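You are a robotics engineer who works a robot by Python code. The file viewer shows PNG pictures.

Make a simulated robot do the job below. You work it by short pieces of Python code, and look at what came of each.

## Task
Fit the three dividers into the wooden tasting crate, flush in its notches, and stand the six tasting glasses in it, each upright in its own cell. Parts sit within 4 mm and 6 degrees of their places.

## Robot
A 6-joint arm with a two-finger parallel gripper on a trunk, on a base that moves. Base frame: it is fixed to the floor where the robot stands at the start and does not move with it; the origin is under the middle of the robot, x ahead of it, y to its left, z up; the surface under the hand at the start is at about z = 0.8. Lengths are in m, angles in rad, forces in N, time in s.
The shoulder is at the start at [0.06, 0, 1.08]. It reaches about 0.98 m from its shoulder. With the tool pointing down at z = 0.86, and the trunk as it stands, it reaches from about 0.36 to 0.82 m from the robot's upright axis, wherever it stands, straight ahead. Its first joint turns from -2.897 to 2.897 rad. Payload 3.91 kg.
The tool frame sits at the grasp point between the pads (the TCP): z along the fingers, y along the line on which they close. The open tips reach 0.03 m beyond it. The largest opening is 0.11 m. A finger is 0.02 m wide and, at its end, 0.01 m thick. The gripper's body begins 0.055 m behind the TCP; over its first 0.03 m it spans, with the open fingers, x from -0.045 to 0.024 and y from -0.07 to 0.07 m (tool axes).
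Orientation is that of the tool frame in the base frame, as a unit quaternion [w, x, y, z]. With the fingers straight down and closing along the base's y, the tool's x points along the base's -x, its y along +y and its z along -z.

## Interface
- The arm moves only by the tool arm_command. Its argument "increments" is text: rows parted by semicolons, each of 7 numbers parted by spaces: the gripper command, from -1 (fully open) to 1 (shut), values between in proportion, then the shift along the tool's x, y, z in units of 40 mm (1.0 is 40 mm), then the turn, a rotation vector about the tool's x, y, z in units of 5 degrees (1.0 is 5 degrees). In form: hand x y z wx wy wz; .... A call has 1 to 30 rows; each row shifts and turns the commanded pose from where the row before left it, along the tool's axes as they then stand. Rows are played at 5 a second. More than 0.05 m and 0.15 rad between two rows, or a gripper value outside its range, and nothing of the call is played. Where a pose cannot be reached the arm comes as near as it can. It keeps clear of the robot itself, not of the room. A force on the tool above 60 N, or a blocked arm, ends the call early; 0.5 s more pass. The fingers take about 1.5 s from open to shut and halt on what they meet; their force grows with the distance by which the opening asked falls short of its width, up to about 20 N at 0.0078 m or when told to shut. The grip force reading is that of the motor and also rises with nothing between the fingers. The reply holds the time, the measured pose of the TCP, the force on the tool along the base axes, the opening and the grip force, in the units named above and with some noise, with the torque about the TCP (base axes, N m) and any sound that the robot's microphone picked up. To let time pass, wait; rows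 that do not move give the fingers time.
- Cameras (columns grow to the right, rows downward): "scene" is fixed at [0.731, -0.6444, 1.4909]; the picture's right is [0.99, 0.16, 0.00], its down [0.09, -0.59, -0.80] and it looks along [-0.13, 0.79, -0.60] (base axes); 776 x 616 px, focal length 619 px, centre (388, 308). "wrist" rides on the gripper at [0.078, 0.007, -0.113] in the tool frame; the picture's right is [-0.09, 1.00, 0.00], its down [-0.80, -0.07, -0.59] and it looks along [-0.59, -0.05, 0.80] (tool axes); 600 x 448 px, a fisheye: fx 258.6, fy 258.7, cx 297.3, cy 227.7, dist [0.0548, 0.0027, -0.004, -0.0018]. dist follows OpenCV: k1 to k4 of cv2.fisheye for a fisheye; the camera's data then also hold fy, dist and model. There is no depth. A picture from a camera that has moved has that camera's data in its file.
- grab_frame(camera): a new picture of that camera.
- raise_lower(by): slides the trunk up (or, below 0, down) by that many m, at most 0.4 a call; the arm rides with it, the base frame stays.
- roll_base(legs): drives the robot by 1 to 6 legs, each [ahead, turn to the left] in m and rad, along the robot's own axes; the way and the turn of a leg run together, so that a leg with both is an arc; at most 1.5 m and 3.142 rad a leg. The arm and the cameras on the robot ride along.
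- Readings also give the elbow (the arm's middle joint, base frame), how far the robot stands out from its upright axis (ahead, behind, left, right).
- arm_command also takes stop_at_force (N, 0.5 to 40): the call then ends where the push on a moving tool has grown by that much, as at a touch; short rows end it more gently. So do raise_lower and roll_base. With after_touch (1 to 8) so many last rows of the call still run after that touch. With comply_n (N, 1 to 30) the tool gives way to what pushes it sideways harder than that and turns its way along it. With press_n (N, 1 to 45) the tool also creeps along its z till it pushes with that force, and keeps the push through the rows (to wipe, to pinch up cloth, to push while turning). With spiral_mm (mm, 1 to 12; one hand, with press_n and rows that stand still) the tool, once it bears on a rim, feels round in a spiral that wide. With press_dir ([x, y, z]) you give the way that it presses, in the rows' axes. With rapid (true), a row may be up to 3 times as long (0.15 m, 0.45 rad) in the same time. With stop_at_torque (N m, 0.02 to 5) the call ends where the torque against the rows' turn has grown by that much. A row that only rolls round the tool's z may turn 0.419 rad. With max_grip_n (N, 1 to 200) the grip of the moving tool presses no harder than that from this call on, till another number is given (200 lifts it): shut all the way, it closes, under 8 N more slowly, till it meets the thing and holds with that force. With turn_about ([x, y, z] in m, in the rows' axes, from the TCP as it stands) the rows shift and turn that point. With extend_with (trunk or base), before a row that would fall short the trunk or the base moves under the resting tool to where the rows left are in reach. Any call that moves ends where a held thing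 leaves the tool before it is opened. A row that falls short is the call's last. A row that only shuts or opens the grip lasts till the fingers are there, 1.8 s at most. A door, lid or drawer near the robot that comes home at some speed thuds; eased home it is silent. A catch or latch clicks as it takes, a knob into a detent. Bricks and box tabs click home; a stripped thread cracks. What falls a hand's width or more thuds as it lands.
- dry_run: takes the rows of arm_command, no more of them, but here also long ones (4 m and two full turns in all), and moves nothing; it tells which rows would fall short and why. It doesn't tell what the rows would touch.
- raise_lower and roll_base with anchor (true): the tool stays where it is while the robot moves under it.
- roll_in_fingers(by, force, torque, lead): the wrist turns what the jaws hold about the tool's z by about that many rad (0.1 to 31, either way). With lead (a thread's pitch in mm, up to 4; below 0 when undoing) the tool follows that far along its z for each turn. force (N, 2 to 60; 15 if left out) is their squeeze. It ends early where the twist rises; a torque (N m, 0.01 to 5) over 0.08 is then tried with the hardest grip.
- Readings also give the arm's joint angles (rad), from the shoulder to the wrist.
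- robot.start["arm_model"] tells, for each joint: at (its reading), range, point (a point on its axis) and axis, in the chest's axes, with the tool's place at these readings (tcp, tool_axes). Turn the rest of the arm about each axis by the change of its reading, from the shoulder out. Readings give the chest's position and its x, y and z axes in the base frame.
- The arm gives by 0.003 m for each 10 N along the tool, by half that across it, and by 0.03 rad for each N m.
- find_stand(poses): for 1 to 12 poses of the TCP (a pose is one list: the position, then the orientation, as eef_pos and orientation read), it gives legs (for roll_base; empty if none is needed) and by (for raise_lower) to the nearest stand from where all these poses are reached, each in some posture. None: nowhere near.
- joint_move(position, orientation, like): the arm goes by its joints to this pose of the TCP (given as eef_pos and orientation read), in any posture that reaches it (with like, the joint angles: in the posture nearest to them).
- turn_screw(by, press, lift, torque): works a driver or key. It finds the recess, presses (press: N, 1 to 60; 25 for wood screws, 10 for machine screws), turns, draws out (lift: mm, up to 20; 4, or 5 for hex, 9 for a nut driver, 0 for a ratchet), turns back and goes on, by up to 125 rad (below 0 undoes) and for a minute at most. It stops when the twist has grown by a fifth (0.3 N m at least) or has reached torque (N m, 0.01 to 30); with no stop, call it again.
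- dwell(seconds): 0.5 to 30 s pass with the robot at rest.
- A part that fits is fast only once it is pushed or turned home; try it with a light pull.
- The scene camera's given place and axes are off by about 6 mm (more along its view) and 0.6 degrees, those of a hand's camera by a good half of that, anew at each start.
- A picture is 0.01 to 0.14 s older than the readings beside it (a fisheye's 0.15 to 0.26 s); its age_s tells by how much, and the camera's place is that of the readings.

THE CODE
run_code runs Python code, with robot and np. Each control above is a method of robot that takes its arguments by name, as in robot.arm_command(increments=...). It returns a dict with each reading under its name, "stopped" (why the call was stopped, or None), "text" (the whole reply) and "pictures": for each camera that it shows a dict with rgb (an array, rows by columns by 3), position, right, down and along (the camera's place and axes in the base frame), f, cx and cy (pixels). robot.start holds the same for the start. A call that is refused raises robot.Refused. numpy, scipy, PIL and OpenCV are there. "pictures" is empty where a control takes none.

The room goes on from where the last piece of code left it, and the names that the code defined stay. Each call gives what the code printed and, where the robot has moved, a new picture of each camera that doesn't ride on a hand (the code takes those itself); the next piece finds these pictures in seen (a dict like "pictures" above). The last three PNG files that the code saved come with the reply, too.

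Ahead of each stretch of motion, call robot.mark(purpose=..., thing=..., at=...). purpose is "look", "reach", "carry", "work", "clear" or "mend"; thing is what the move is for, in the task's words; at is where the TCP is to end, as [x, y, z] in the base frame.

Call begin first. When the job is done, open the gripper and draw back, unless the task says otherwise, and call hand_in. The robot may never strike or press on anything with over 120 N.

Request:
begin()

```text
The code runs in /workdir/runs/start0.
time_s: 0.0
eef_pos: [0.4334, 0.0764, 1.0951]
orientation: [0.0, 0.001, 1.0, 0.0]
contact_force: [-0.2, -0.4, 0.2]
torque: [0.02, 0.03, -0.02]
opening: 0.1098
grip_force: 0.1
joint angles: [-0.202, 0.044, 0.0, 2.126, 0.0, 0.972, 0.202]
elbow: [0.1145, 0.0107, 1.4802]
trunk travel left (down, up): [-0.505, 0.105]
robot x, y, heading: [0.0012, 0.001, -0.002]
stands out: [0.485, 0.26, 0.263, 0.263]
chest position: [0.0007, -0.0002, 1.0786]
chest axes: [[1.0, 0.0, -0.0001], [0.0, 1.0, 0.0], [0.0001, 0.0, 1.0]]
at 0 s; pictures: scene
```

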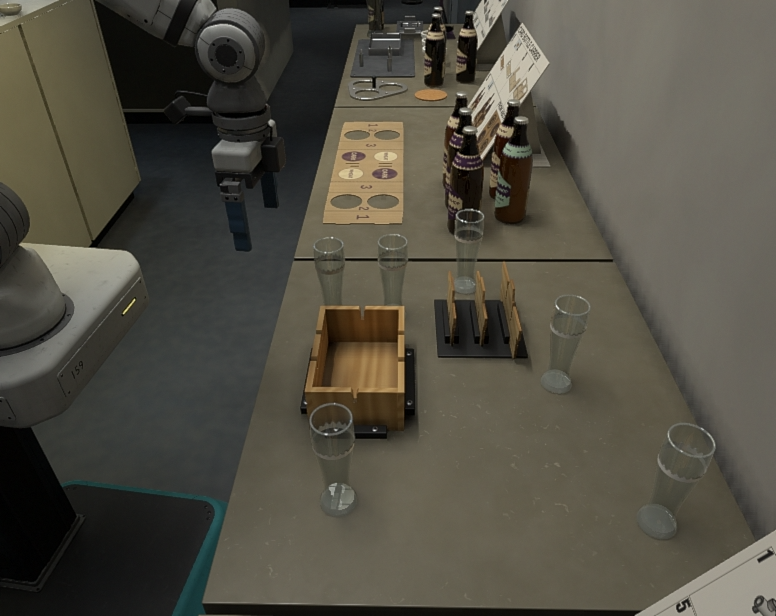

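```python
from PIL import Image
import cv2
print({k:v for k,v in robot.start.items() if k not in('pictures',)})
print(robot.start['pictures'].keys())
r=robot.grab_frame(camera='scene'); S0=r['pictures']['scene']
print({k:v for k,v in S0.items() if k!='rgb'})
r=robot.grab_frame(camera='wrist'); W0=r['pictures']['wrist']
print({k:v for k,v in W0.items() if k!='rgb'})
Image.fromarray(W0['rgb']).resize((1200,896),Image.LANCZOS).save('w0.png')
Image.fromarray(S0['rgb']).crop((280,190,620,450)).resize((1360,1040),Image.LANCZOS).save('s0.png')
```

```text
{'stopped': None, 'text': 'time_s: 0.0\neef_pos: [0.4334, 0.0764, 1.0951]\norientation: [0.0, 0.001, 1.0, 0.0]\ncontact_force: [-0.2, -0.4, 0.2]\ntorque: [0.02, 0.03, -0.02]\nopening: 0.1098\ngrip_force: 0.1\njoint angles: [-0.202, 0.044, 0.0, 2.126, 0.0, 0.972, 0.202]\nelbow: [0.1145, 0.0107, 1.4802]\ntrunk travel left (down, up): [-0.505, 0.105]\nrobot x, y, heading: [0.0012, 0.001, -0.002]\nstands out: [0.485, 0.26, 0.263, 0.263]\nchest position: [0.0007, -0.0002, 1.0786]\nchest axes: [[1.0, 0.0, -0.0001], [0.0, 1.0, 0.0], [0.0001, 0.0, 1.0]]', 'time_s': 0.0, 'eef_pos': [0.4334, 0.0764, 1.0951], 'orientation': [0.0, 0.001, 1.0, 0.0], 'contact_force': [-0.2, -0.4, 0.2], 'torque': [0.02, 0.03, -0.02], 'opening': 0.1098, 'grip_force': 0.1, 'joint angles': [-0.202, 0.044, 0.0, 2.126, 0.0, 0.972, 0.202], 'elbow': [0.1145, 0.0107, 1.4802], 'trunk travel left (down, up)': [-0.505, 0.105], 'robot x, y, heading': [0.0012, 0.001, -0.002], 'stands out': [0.485, 0.26, 0.263, 0.263], 'chest position': [0.0007, -0.0002, 1.0786], 'chest axes': [[1.0, 0.0, -0.0001], [0.0, 1.0, 0.0], [0.0001, 0.0, 1.0]], 'arm_model': {'at': [-0.20176, 0.04294, 0.0, 2.12651, 0.0, 0.97215, 0.20176], 'range': [[-2.86234, 2.86234], [-1.46608, 2.05949], [0.0, 0.0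], [0.03491, 2.56563], [-2.86234, 2.86234], [-2.00713, 2.00713], [-3.00197, 3.00197]], 'point': [[0.0599, 0.0, -0.1598], [0.0599, 0.0, 0.0002], [0.065, 0.001, 0.12], [0.1137, 0.011, 0.3982], [0.2304, 0.0348, 0.3627], [0.434, 0.0765, 0.2209], [0.4341, 0.0765, 0.1509]], 'axis': [[0.0001, 0.0, -1.0], [-0.2004, 0.9797, 0.0], [0.0, 0.0, 0.0], [-0.2004, 0.9797, 0.0], [0.8094, 0.1656, -0.5634], [-0.2004, 0.9797, 0.0], [0.0001, 0.0, -1.0]], 'slides': [False, False, False, False, False, False, False], 'tcp': [0.4341, 0.0765, 0.0159], 'tool_axes': [[-1.0, -0.0001, -0.0001], [-0.0001, 1.0, 0.0], [0.0001, 0.0, -1.0]]}}
dict_keys(['scene', 'wrist'])
{'position': array([ 0.731 , -0.6444,  1.4909]), 'right': array([0.9877, 0.1565, 0.    ]), 'down': array([ 0.0936, -0.5907, -0.8015]), 'along': array([-0.1254,  0.7916, -0.598 ]), 'f': 618.6, 'cx': 388.0, 'cy': 308.0, 'age_s': 0.117}
{'position': array([0.3548, 0.084 , 1.2087]), 'right': array([ 8.93e-02,  9.96e-01, -6.00e-04]), 'down': array([ 0.8014, -0.0716,  0.5939]), 'along': array([ 0.5915, -0.0535, -0.8045]), 'f': 258.6, 'cx': 297.3, 'cy': 227.7, 'fy': 258.7, 'dist': array([ 0.0548,  0.0027, -0.004 , -0.0018]), 'model': 'fisheye', 'age_s': 0.227}
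at 0 s; pictures: w0.png, s0.png
```

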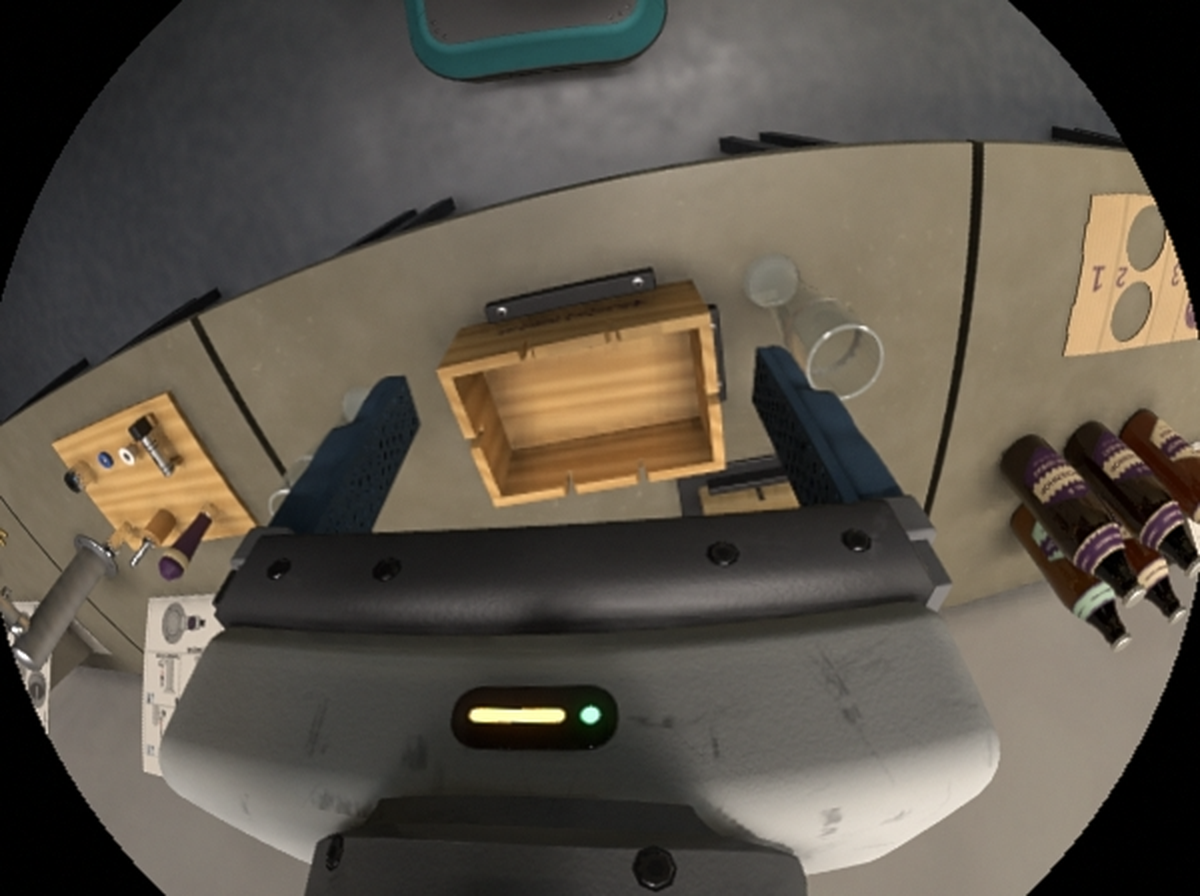

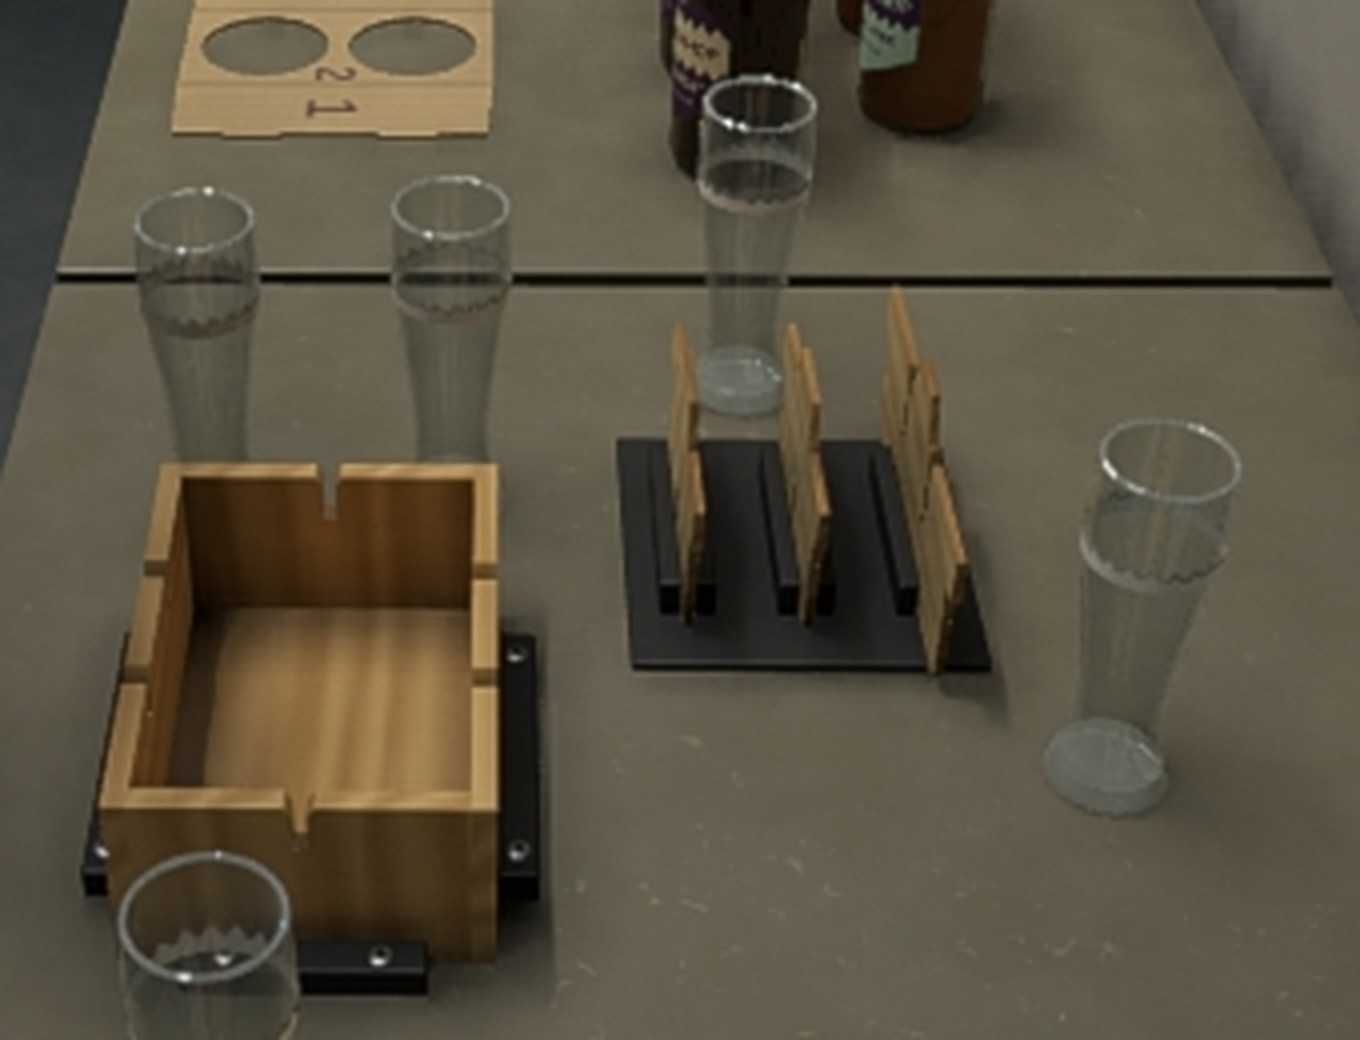

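```python
from scipy.spatial.transform import Rotation as Rot
from PIL import ImageDraw
np.set_printoptions(precision=4,suppress=True,linewidth=150)
def grab(cam,n=6):
    ims=[]
    for i in range(n):
        p=robot.grab_frame(camera=cam)['pictures'][cam]; ims.append(p['rgb'].astype(float))
    p=dict(p); p['rgb']=np.clip(np.mean(ims,0)+.5,0,255).astype(np.uint8); p['sd']=np.std(ims,0).mean()
    return p
def axes(c):
    M=np.array([c['right'],c['down'],c['along']],float).T
    u,s,vt=np.linalg.svd(M); return u@vt
def ray(c,u,v):
    if c.get('model')=='fisheye':
        K=np.array([[c['f'],0,c['cx']],[0,c['fy'],c['cy']],[0,0,1]])
        x=(u-c['cx'])/c['f'];y=(v-c['cy'])/c['fy'];td=np.hypot(x,y);k=c['dist'];t=td
        for i in range(20): t=td/(1+k[0]*t**2+k[1]*t**4+k[2]*t**6+k[3]*t**8)
        d=np.array([x/td*np.sin(t),y/td*np.sin(t),np.cos(t)]) if td>1e-9 else np.array([0,0,1.])
    else:
        d=np.array([(u-c['cx'])/c['f'],(v-c['cy'])/c['f'],1.])
    d=axes(c)@d
    return np.array(c['position'],float),d/np.linalg.norm(d)
def proj(c,P):
    P=np.atleast_2d(P); q=(P-np.array(c['position']))@axes(c)
    if c.get('model')=='fisheye':
        r=np.hypot(q[:,0],q[:,1]);t=np.arctan2(r,q[:,2]);k=c['dist'];td=t*(1+k[0]*t**2+k[1]*t**4+k[2]*t**6+k[3]*t**8)
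        return np.c_[c['cx']+c['f']*td*q[:,0]/r,c['cy']+c['fy']*td*q[:,1]/r]
    return np.c_[c['cx']+c['f']*q[:,0]/q[:,2],c['cy']+c['f']*q[:,1]/q[:,2]]
def onz(c,u,v,z):
    o,d=ray(c,u,v); return o+d*(z-o[2])/d[2]
def tri(obs):
    A=np.zeros((3,3));b=np.zeros(3);rs=[]
    for c,u,v in obs:
        o,d=ray(c,u,v);M=np.eye(3)-np.outer(d,d);A+=M;b+=M@o;rs.append((o,M))
    p=np.linalg.solve(A,b)
    return p,[float(np.linalg.norm(M@(p-o))) for o,M in rs]
def zoom(c,box,s,name,pts=None,lines=None,grid=10,gamma=1.0):
    x0,y0,x1,y1=box
    a=c['rgb']
    if gamma!=1: a=(255*(a/255.)**gamma).astype(np.uint8)
    im=Image.fromarray(a).crop(box).resize((int((x1-x0)*s),int((y1-y0)*s)),Image.BICUBIC)
    d=ImageDraw.Draw(im)
    T=lambda u,v:((u-x0+.5)*s,(v-y0+.5)*s)
    if grid:
        for u in range((x0//grid+1)*grid,x1,grid):
            X=T(u,0)[0]; d.line([X,0,X,8],fill='yellow'); d.text((X+2,8),str(u),fill='yellow')
        for v in range((y0//grid+1)*grid,y1,grid):
            Y=T(0,v)[1]; d.line([0,Y,8,Y],fill='yellow'); d.text((10,Y-5),str(v),fill='yellow')
    if lines is not None:
        for L in lines:
            L=np.array(L); Q=np.vstack([np.linspace(L[i],L[i+1],8) for i in range(len(L)-1)])
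            d.line([T(*p) for p in proj(c,Q)],fill=(0,255,255),width=1)
    if pts is not None:
        for p in proj(c,pts):
            X,Y=T(*p); d.ellipse([X-3,Y-3,X+3,Y+3],outline='red')
    im.save(name)
S0=grab('scene',10);W0=grab('wrist',10);print(S0['sd'],W0['sd'])
zoom(S0,(295,295,425,445),8,'a.png')
zoom(S0,(425,250,540,370),10,'b.png')
zoom(W0,(210,120,410,270),7,'c.png')
```

```text
0.7056059034246756 3.5066259973577725
at 0 s; pictures: a.png, b.png, c.png
```

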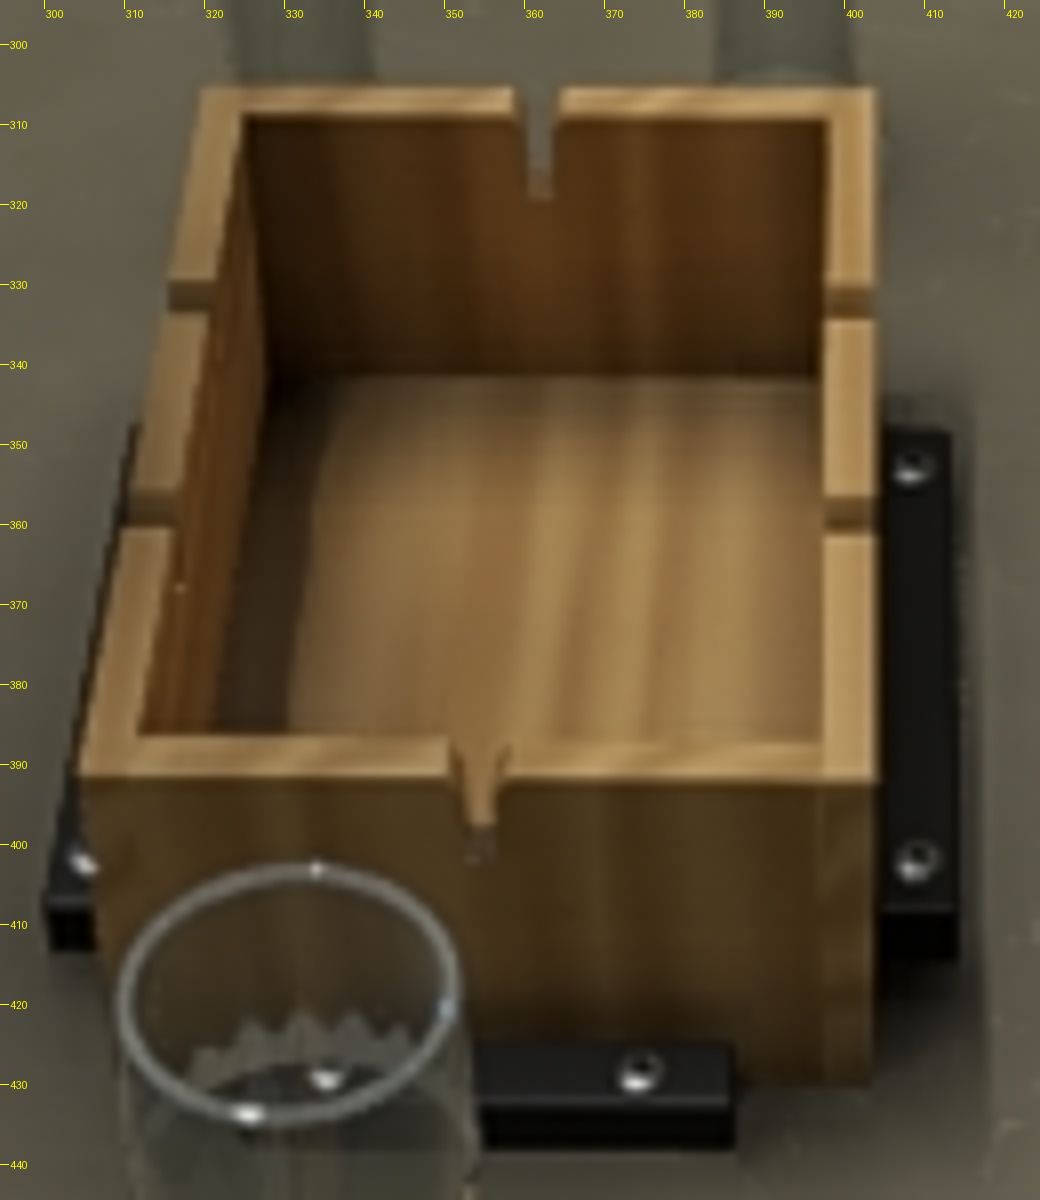

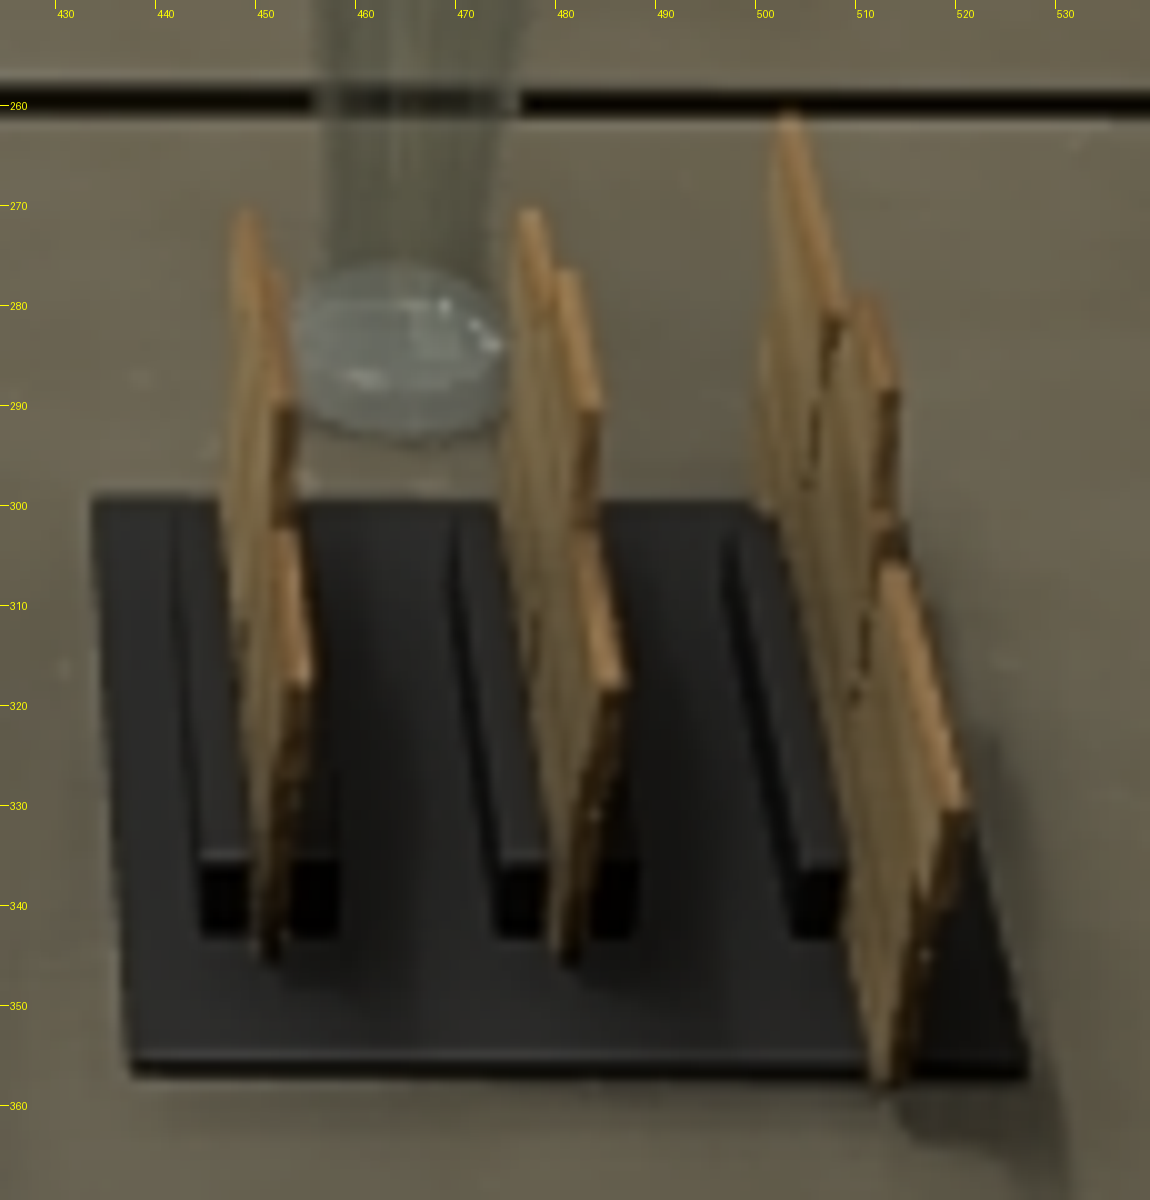

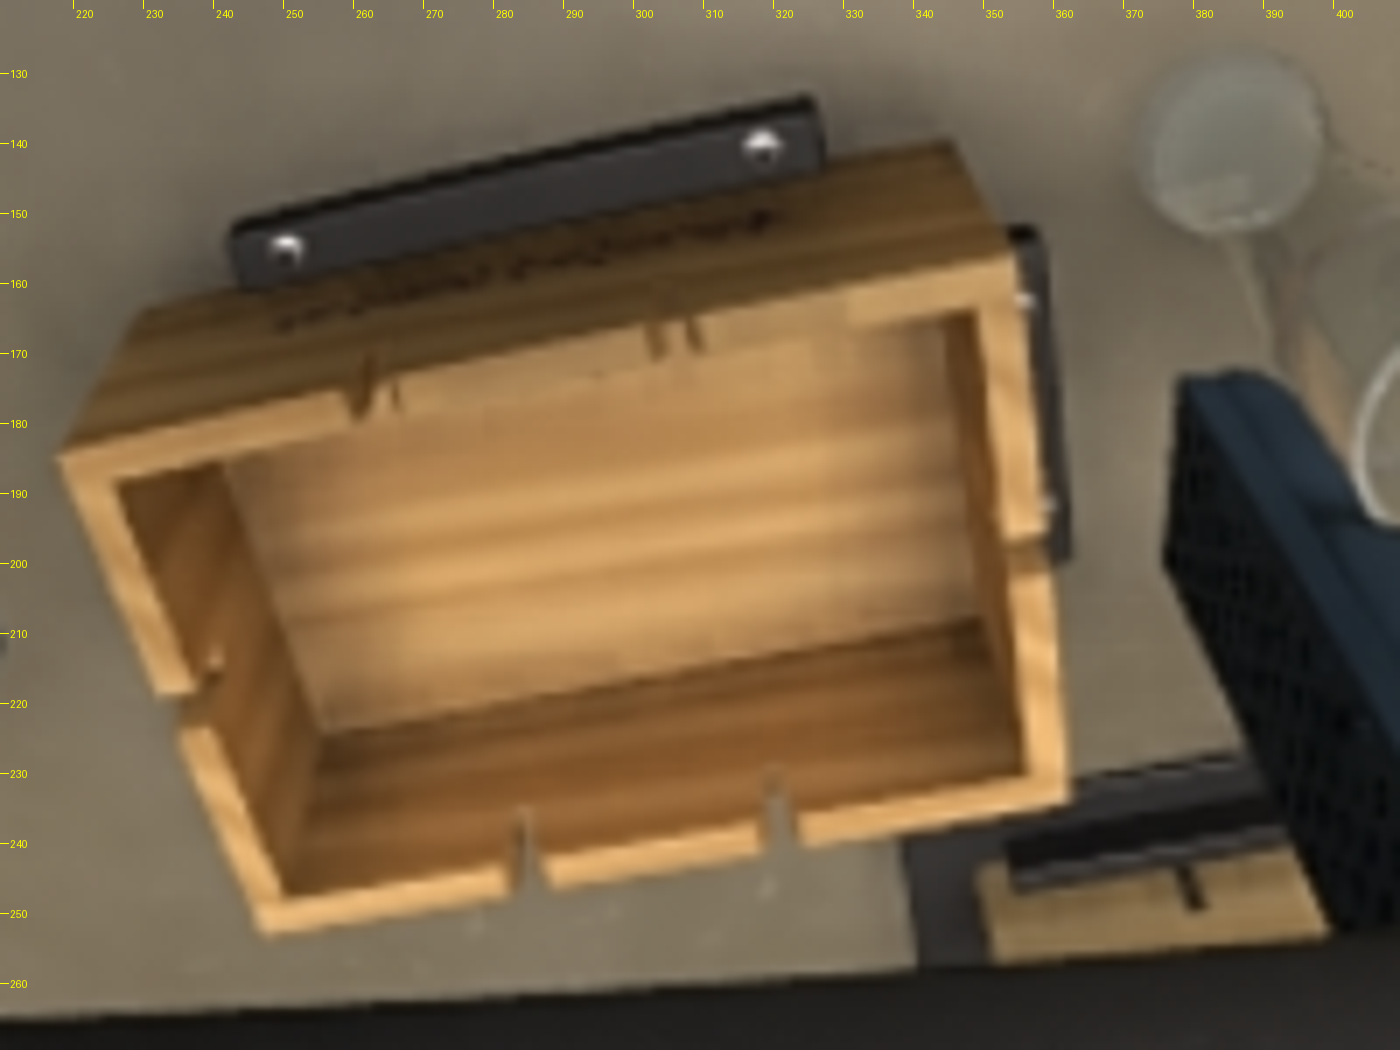

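```python
cs=[(319.6,305.4),(404.1,305.5),(404.25,392.1),(304.25,391.4)]
cw=[(354.5,155.5),(362.2,234.1),(246.9,253.2),(217.6,184.9)]
C=[]
for a,b in zip(cs,cw):
    p,e=tri([(S0,*a),(W0,*b)]);C.append(p);print(p,np.array(e))
C=np.array(C)
for i in range(4):
    d=C[(i+1)%4]-C[i];print(np.linalg.norm(d),np.degrees(np.arctan2(d[1],d[0])))
for z in (0.87,0.875,0.88):
  for c,l in ((S0,cs),(W0,cw)):
    P=np.array([onz(c,*a,z) for a in l]); print(z,P.mean(0),[ (round(np.linalg.norm(P[(i+1)%4]-P[i]),4), round(np.degrees(np.arctan2(*(P[(i+1)%4]-P[i])[1::-1])),1)) for i in range(4)])
print('bottom', onz(S0,403.7,430.2,0.8), onz(W0,345.2,139.7,.8), onz(W0,230,163.8,.8))
zoom(S0,(300,200,500,320),6,'a.png')
zoom(S0,(520,280,740,560),4,'b.png',grid=20)
zoom(S0,(280,390,400,530),7,'c.png')
```

```text
[0.4867 0.1524 0.8781] [0.0035 0.0035]
[0.6255 0.1707 0.8785] [0.005 0.005]
[ 0.652  -0.0285  0.877 ] [0.0055 0.0055]
[ 0.5139 -0.0461  0.8768] [0.0035 0.0035]
0.1400050086417472 7.504163378841966
0.20097890083194583 -82.41660978013847
0.13919349190303143 -172.772714023537
0.2003072630498755 97.81611688803024
0.87 [0.5703 0.0756 0.87  ] [(np.float64(0.1426), np.float64(8.9)), (np.float64(0.2067), np.float64(-82.1)), (np.float64(0.1421), np.float64(-171.6)), (np.float64(0.2056), np.float64(98.0))]
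0.87 [0.5699 0.0595 0.87  ] [(np.float64(0.1414), np.float64(7.1)), (np.float64(0.204), np.float64(-82.9)), (np.float64(0.1392), np.float64(-172.9)), (np.float64(0.2039), np.float64(97.7))]
0.875 [0.5716 0.0698 0.875 ] [(np.float64(0.1415), np.float64(8.9)), (np.float64(0.2051), np.float64(-82.1)), (np.float64(0.141), np.float64(-171.6)), (np.float64(0.204), np.float64(98.0))]
0.875 [0.5667 0.0599 0.875 ] [(np.float64(0.1393), np.float64(7.1)), (np.float64(0.201), np.float64(-82.9)), (np.float64(0.1371), np.float64(-172.9)), (np.float64(0.2009), np.float64(97.7))]
0.88 [0.5729 0.064  0.88  ] [(np.float64(0.1403), np.float64(8.9)), (np.float64(0.2034), np.float64(-82.1)), (np.float64(0.1398), np.float64(-171.6)), (np.float64(0.2023), np.float64(98.0))]
0.88 [0.5635 0.0602 0.88  ] [(np.float64(0.1372), np.float64(7.1)), (np.float64(0.198), np.float64(-82.9)), (np.float64(0.1351), np.float64(-172.9)), (np.float64(0.1979), np.float64(97.7))]
bottom [ 0.6562 -0.0243  0.8   ] [0.4853 0.1502 0.8   ] [ 0.5095 -0.0459  0.8   ]
at 0 s; pictures: a.png, b.png, c.png
```

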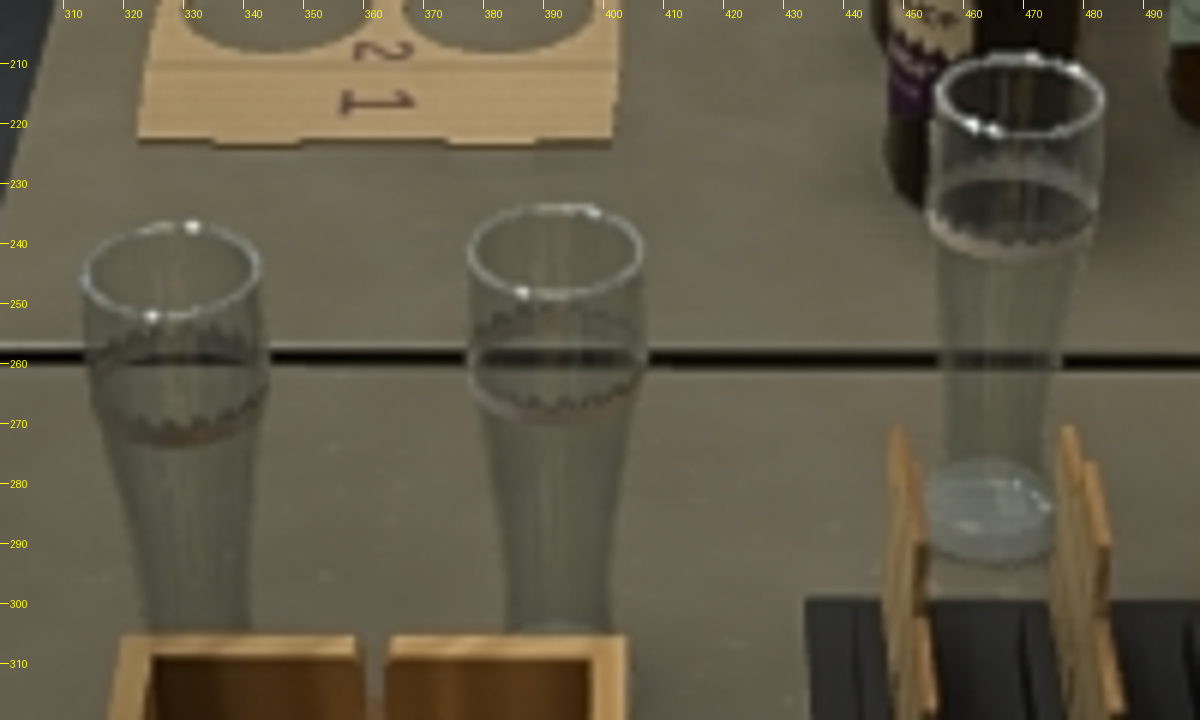

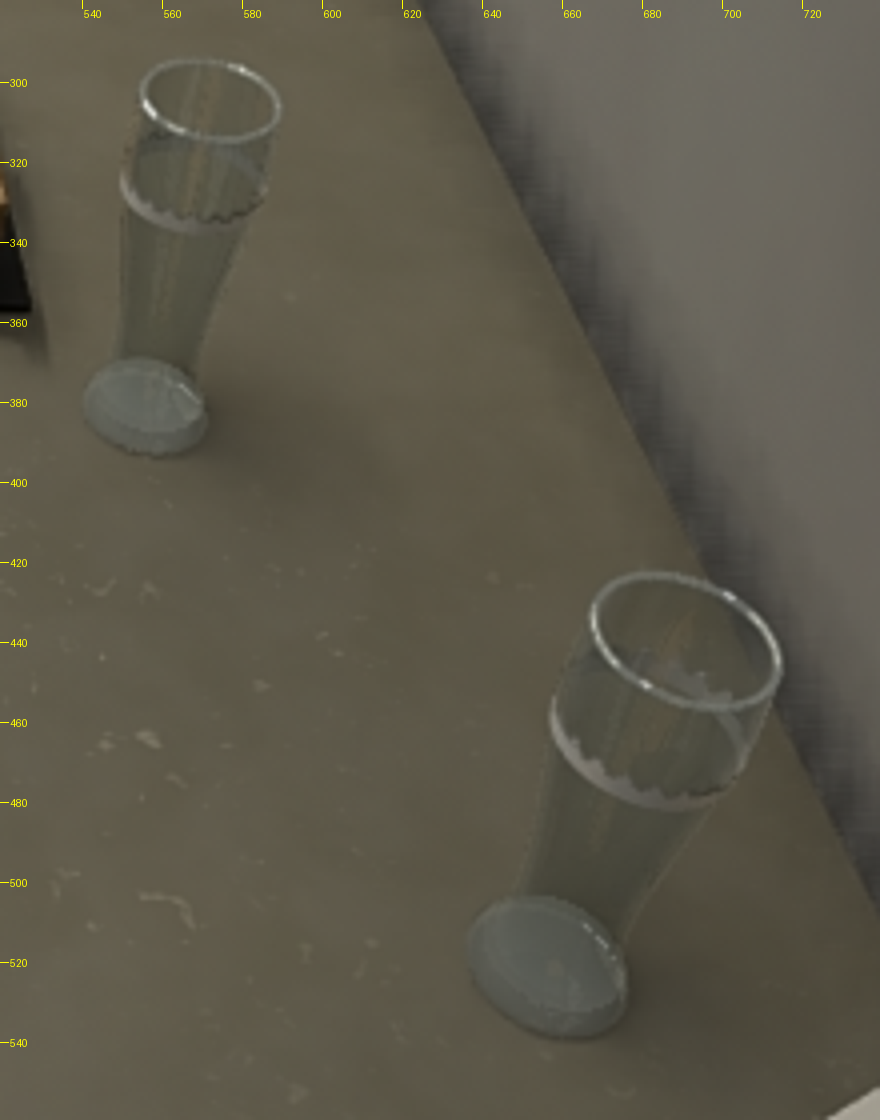

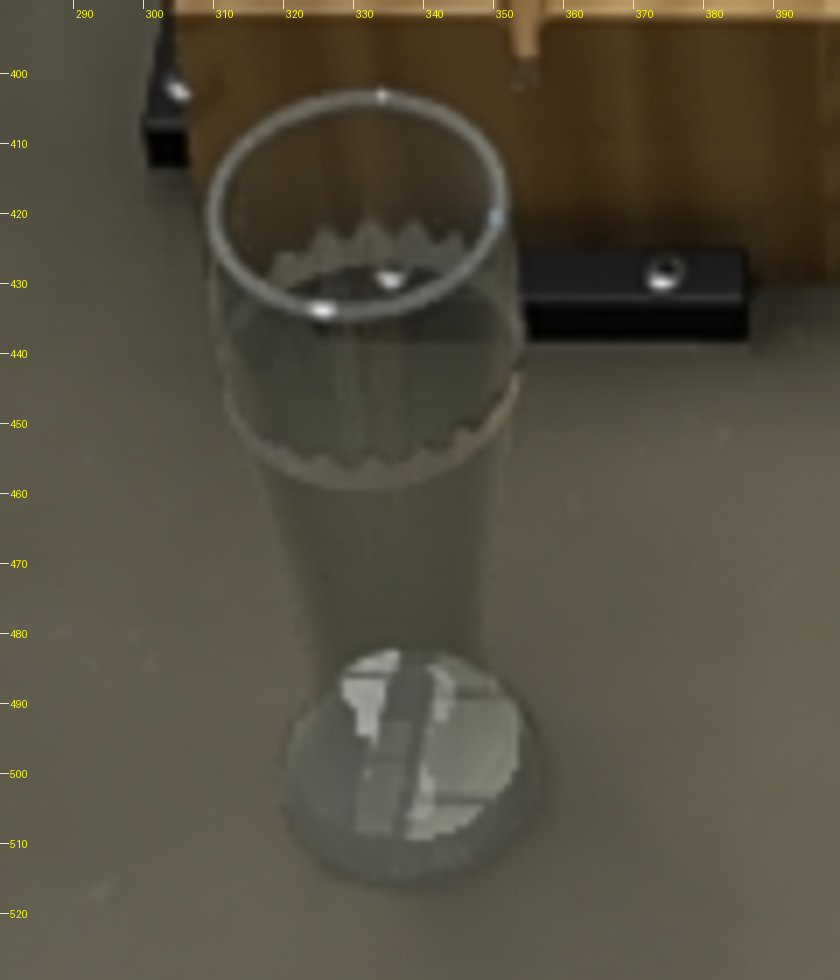

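```python
G={'A':((330.7,418.8),(337.7,502.5)),'B':((327.9,244.6),None),'C':((392.1,241.2),None),'D':((469.4,215.3),(465,286)),'E':((572,304.4),(555.6,383.5)),'F':((691,439.5),(655.7,523))}
for k,(t,b) in G.items():
    if b:
        pb=onz(S0,*b,0.8); o,d=ray(S0,*t); s=((pb-o)[:2]@d[:2])/(d[:2]@d[:2]); print(k,pb,o+s*d)
    print(k,onz(S0,*t,0.945))
print('rim dia',np.linalg.norm(onz(S0,309.2,419,.945)-onz(S0,352.2,419,.945)),'base',np.linalg.norm(onz(S0,319.7,501,.803)-onz(S0,356.3,501,.803)))
# rack
for p in [(437.5,357.3),(527.3,357.6)]: print('rack',onz(S0,*p,0.8))
for p in [(437.5,354.8),(433.6,299.2)]: print('rack',onz(S0,*p,0.805))
def onplane(c,u,v,p0,n):
    o,d=ray(c,u,v); return o+d*((p0-o)@n)/(d@n)
ey=np.array([-.1565,.9877,0]);ex=np.array([.9877,.1565,0])
for b,t in [((451.5,346),(454.5,317.7)),((481.3,346.3),(485.8,318)),((513.3,358.3),(520.2,330))]:
    pb=onz(S0,*b,.805);print(pb,onplane(S0,*t,pb-ey*.01,ey))
for z in(.865,.87,.875):
  for n,f in [((454.5,317.7),(449,270.5)),((485.8,318),(477.5,270.4)),((520.2,330),(503.4,260.6))]:
    a,b=onz(S0,*n,z),onz(S0,*f,z);print(z,(a+b)/2,np.linalg.norm(a-b),np.degrees(np.arctan2(*(b-a)[1::-1])))
for z in(.89,.895):
  for n,f in [((453,290),(451.2,276.5)),((483.4,290.2),(481,276.5)),((513.4,288.5),(510.7,278))]:
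    a,b=onz(S0,*n,z),onz(S0,*f,z);print(z,(a+b)/2,np.linalg.norm(a-b))
zoom(S0,(150,70,310,260),6,'a.png')
zoom(W0,(120,150,260,280),8,'b.png',gamma=.6)
zoom(W0,(350,120,490,280),7,'c.png',gamma=.6)
```

```text
A [ 0.5877 -0.1623  0.8   ] [ 0.5873 -0.1624  0.9584]
A [ 0.5837 -0.1502  0.945 ]
B [0.4866 0.2412 0.945 ]
C [0.5933 0.2697 0.945 ]
D [0.724 0.365 0.8  ] [0.7204 0.365  0.9553]
D [0.7202 0.3844 0.945 ]
E [0.8835 0.1121 0.8   ] [0.8819 0.1124 0.9573]
E [0.8854 0.1299 0.945 ]
F [ 0.9947 -0.1289  0.8   ] [ 0.9938 -0.1285  0.9571]
F [ 0.9997 -0.1168  0.945 ]
rim dia 0.0511515740312202 base 0.047990681686512694
rack [0.6904 0.1458 0.8   ]
rack [0.84   0.1688 0.8   ]
rack [0.6901 0.1464 0.805 ]
rack [0.6679 0.3045 0.805 ]
[0.7116 0.173  0.805 ] [0.713  0.1631 0.8739]
[0.7621 0.1802 0.805 ] [0.7636 0.1703 0.8739]
[0.8161 0.1574 0.805 ] [0.8187 0.1477 0.8737]
0.865 [0.7027 0.2453 0.865 ] 0.14236790416139095 98.14312347566242
0.865 [0.7542 0.2532 0.865 ] 0.1435300862154731 97.84722862308315
0.865 [0.8056 0.2623 0.865 ] 0.2088979994755697 97.87934805527823
0.87 [0.7029 0.2382 0.87  ] 0.141230598648039 98.14312347566236
0.87 [0.7541 0.246  0.87  ] 0.14238349661477429 97.84722862308317
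0.87 [0.805  0.2551 0.87  ] 0.20722921852433496 97.87934805527819
0.875 [0.7032 0.231  0.875 ] 0.14009329313468705 98.14312347566236
0.875 [0.7539 0.2388 0.875 ] 0.1412369070140756 97.84722862308317
0.875 [0.8044 0.2478 0.875 ] 0.20556043757309997 97.87934805527817
0.89 [0.7025 0.2387 0.89  ] 0.04095157087543893
0.89 [0.7535 0.2465 0.89  ] 0.04154925059334863
0.89 [0.8041 0.2547 0.89  ] 0.03185103178402052
0.895 [0.7027 0.2313 0.895 ] 0.040610818912754205
0.895 [0.7533 0.2391 0.895 ] 0.04120352542615464
0.895 [0.8035 0.2472 0.895 ] 0.03158600406073872
at 0 s; pictures: a.png, b.png, c.png
```

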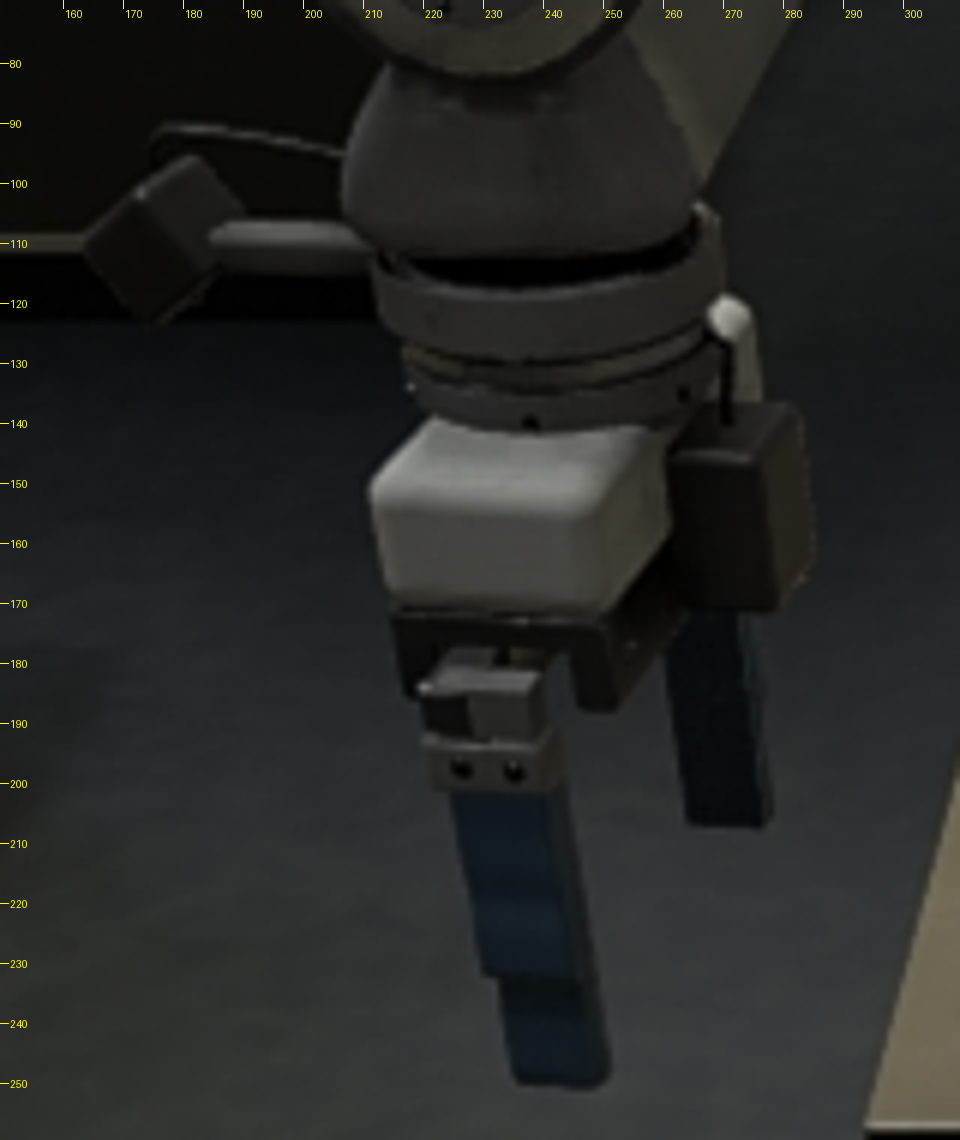

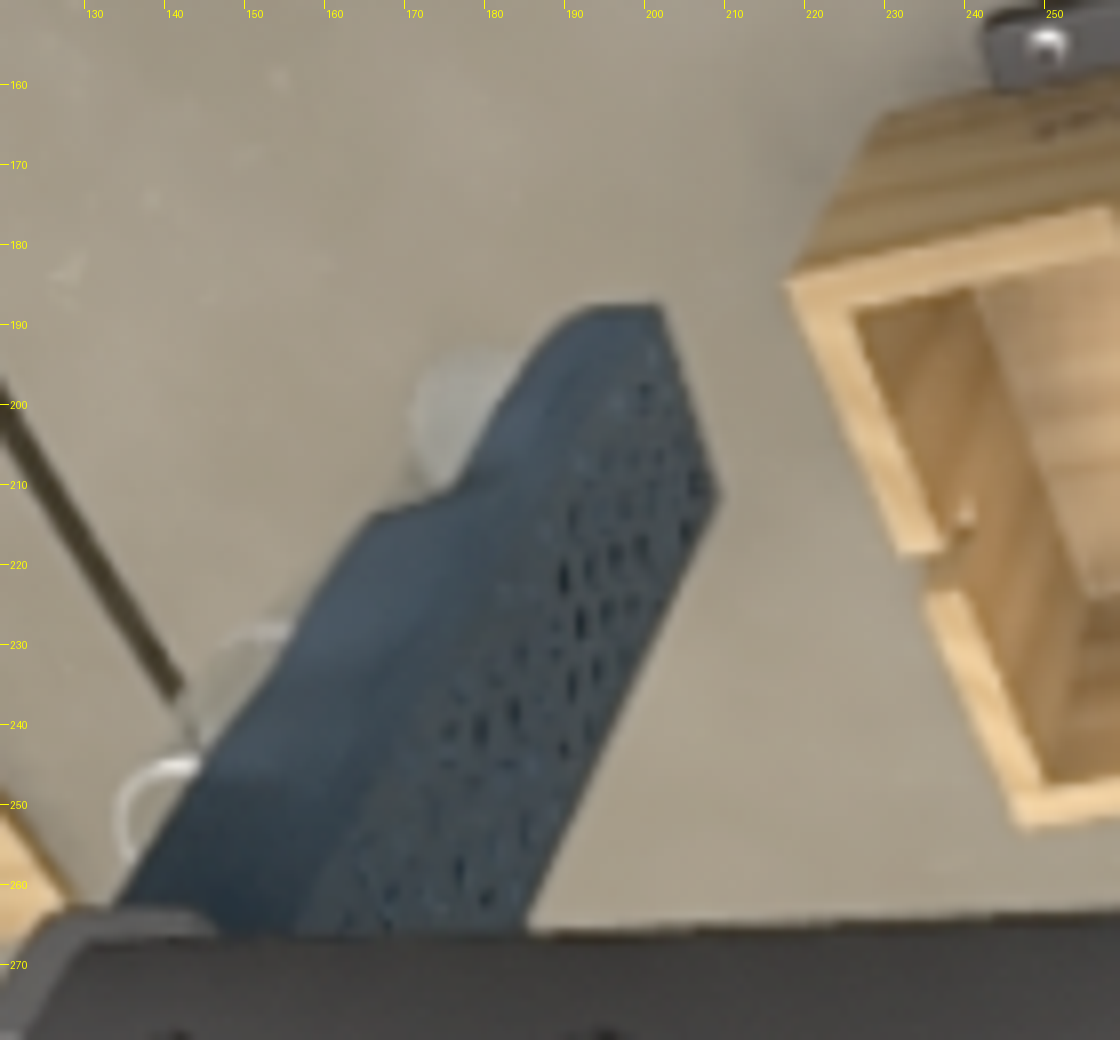

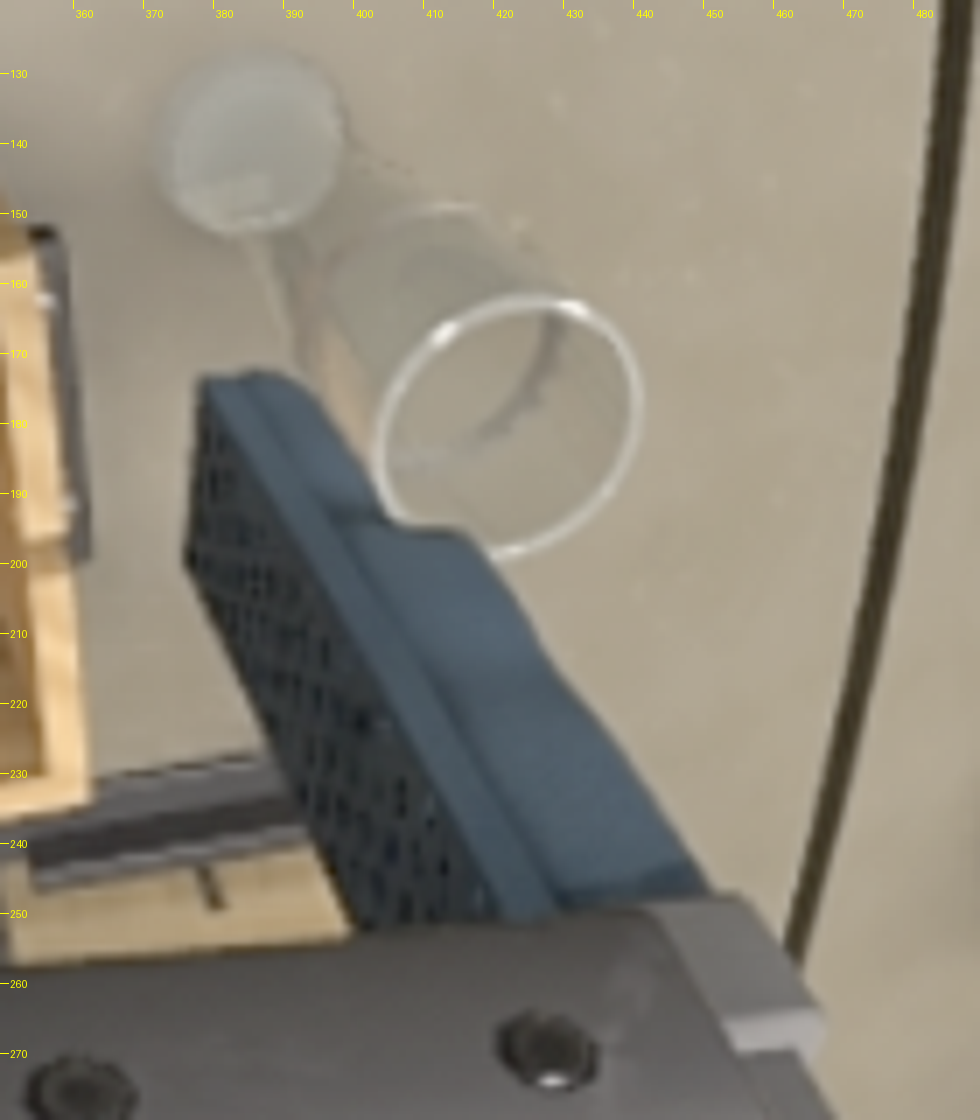

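```python
for p in [(100,159),(227,105),(360,79),(485,70)]: 
    P=onz(W0,*p,0.8);print('edge',P,P[0]*.9907+P[1]*.136)
for p in [(204,602),(294,260)]: 
    P=onz(S0,*p,0.8);print('edgeS',P,P[0]*.9907+P[1]*.136)
for z in(0.1,0.2,0.25,0.3):
    print(z,onz(W0,235,40,z),onz(W0,310,31,z),onz(S0,222,503,z))
print('chest',[onz(S0,146,290,z) for z in(.85,.9,.95)])
for p in [(612,260),(750,530)]: 
    P=onz(S0,*p,0.8);print('wall',P,P[0]*.9907+P[1]*.136)
def q2R(q): return Rot.from_quat([q[1],q[2],q[3],q[0]]).as_matrix()
def R2q(R):
    q=Rot.from_matrix(R).as_quat(); return [q[3],q[0],q[1],q[2]]
R0=np.diag([-1.,1,-1])
def Rdown(yaw,tilt=0): return Rot.from_euler('z',yaw,degrees=True).as_matrix()@R0@Rot.from_euler('y',tilt,degrees=True).as_matrix()
p0=np.array(robot.start['eef_pos']);Rs=q2R(robot.start['orientation'])
tips=np.array([[.01,-.055,.03],[-.01,-.055,.03],[.01,.055,.03],[-.01,.055,.03]])
print(proj(W0,tips@Rs.T+p0)); print(proj(S0,tips@Rs.T+p0))
pose=lambda p,R:[float(x) for x in list(p)+R2q(R)]
print(robot.find_stand(poses=[pose([.804,.245,.91],Rdown(98)),pose([.882,.112,.95],Rdown(53)),pose([.882,.112,1.12],Rdown(53)),pose([.545,0,.95],Rdown(53)),pose([.49,.22,.95],Rdown(53))]))
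print(robot.find_stand(poses=[pose([.994,-.13,.95],Rdown(53)),pose([.545,0,.95],Rdown(53))]))
zoom(W0,(0,0,600,224),2.4,'a.png',grid=50,gamma=.7)
```

```text
edge [ 0.4556 -0.3109  0.8   ] 0.4091238948825608
edge [ 0.4099 -0.0307  0.8   ] 0.40196032387060315
edge [0.3886 0.1748 0.8   ] 0.4088052592520902
edge [0.3608 0.3942 0.8   ] 0.4110406993569249
edgeS [ 0.4665 -0.3167  0.8   ] 0.4191325482159604
edgeS [0.3664 0.4047 0.8   ] 0.4180471415519828
0.1 [ 0.2443 -0.1502  0.1   ] [0.2451 0.1419 0.1   ] [0.1408 0.2768 0.1   ]
0.2 [ 0.2542 -0.129   0.2   ] [0.255  0.1367 0.2   ] [0.1833 0.2106 0.2   ]
0.25 [ 0.2592 -0.1185  0.25  ] [0.26  0.134 0.25 ] [0.2045 0.1775 0.25  ]
0.3 [ 0.2642 -0.1079  0.3   ] [0.2649 0.1314 0.3   ] [0.2257 0.1444 0.3   ]
chest [array([0.1572, 0.1893, 0.85  ]), array([0.202 , 0.1242, 0.9   ]), array([0.2467, 0.0592, 0.95  ])]
wall [1.0211 0.5084 0.8   ] 1.080727419657806
wall [ 1.1103 -0.1208  0.8   ] 1.083499363226428
[[209.7723 187.2617]
 [217.4251 213.1646]
 [383.3748 173.544 ]
 [380.7954 201.0872]]
[[237.3791 247.065 ]
 [251.8494 248.3096]
 [263.7131 208.6288]
 [276.8651 209.6458]]
{'stopped': None, 'text': 'legs: [[0.0, 0.464], [0.1677, 0.0], [0.0, -0.464]]\nby: 0.1', 'legs': [[0.0, 0.464], [0.1677, 0.0], [0.0, -0.464]], 'by': 0.1, 'pictures': {}}
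{'stopped': None, 'text': 'legs: [[0.0, 0.166], [0.4562, 0.0], [0.0, 0.096]]\nby: -0.3', 'legs': [[0.0, 0.166], [0.4562, 0.0], [0.0, 0.096]], 'by': -0.3, 'pictures': {}}
at 0 s; pictures: scene, a.png
```

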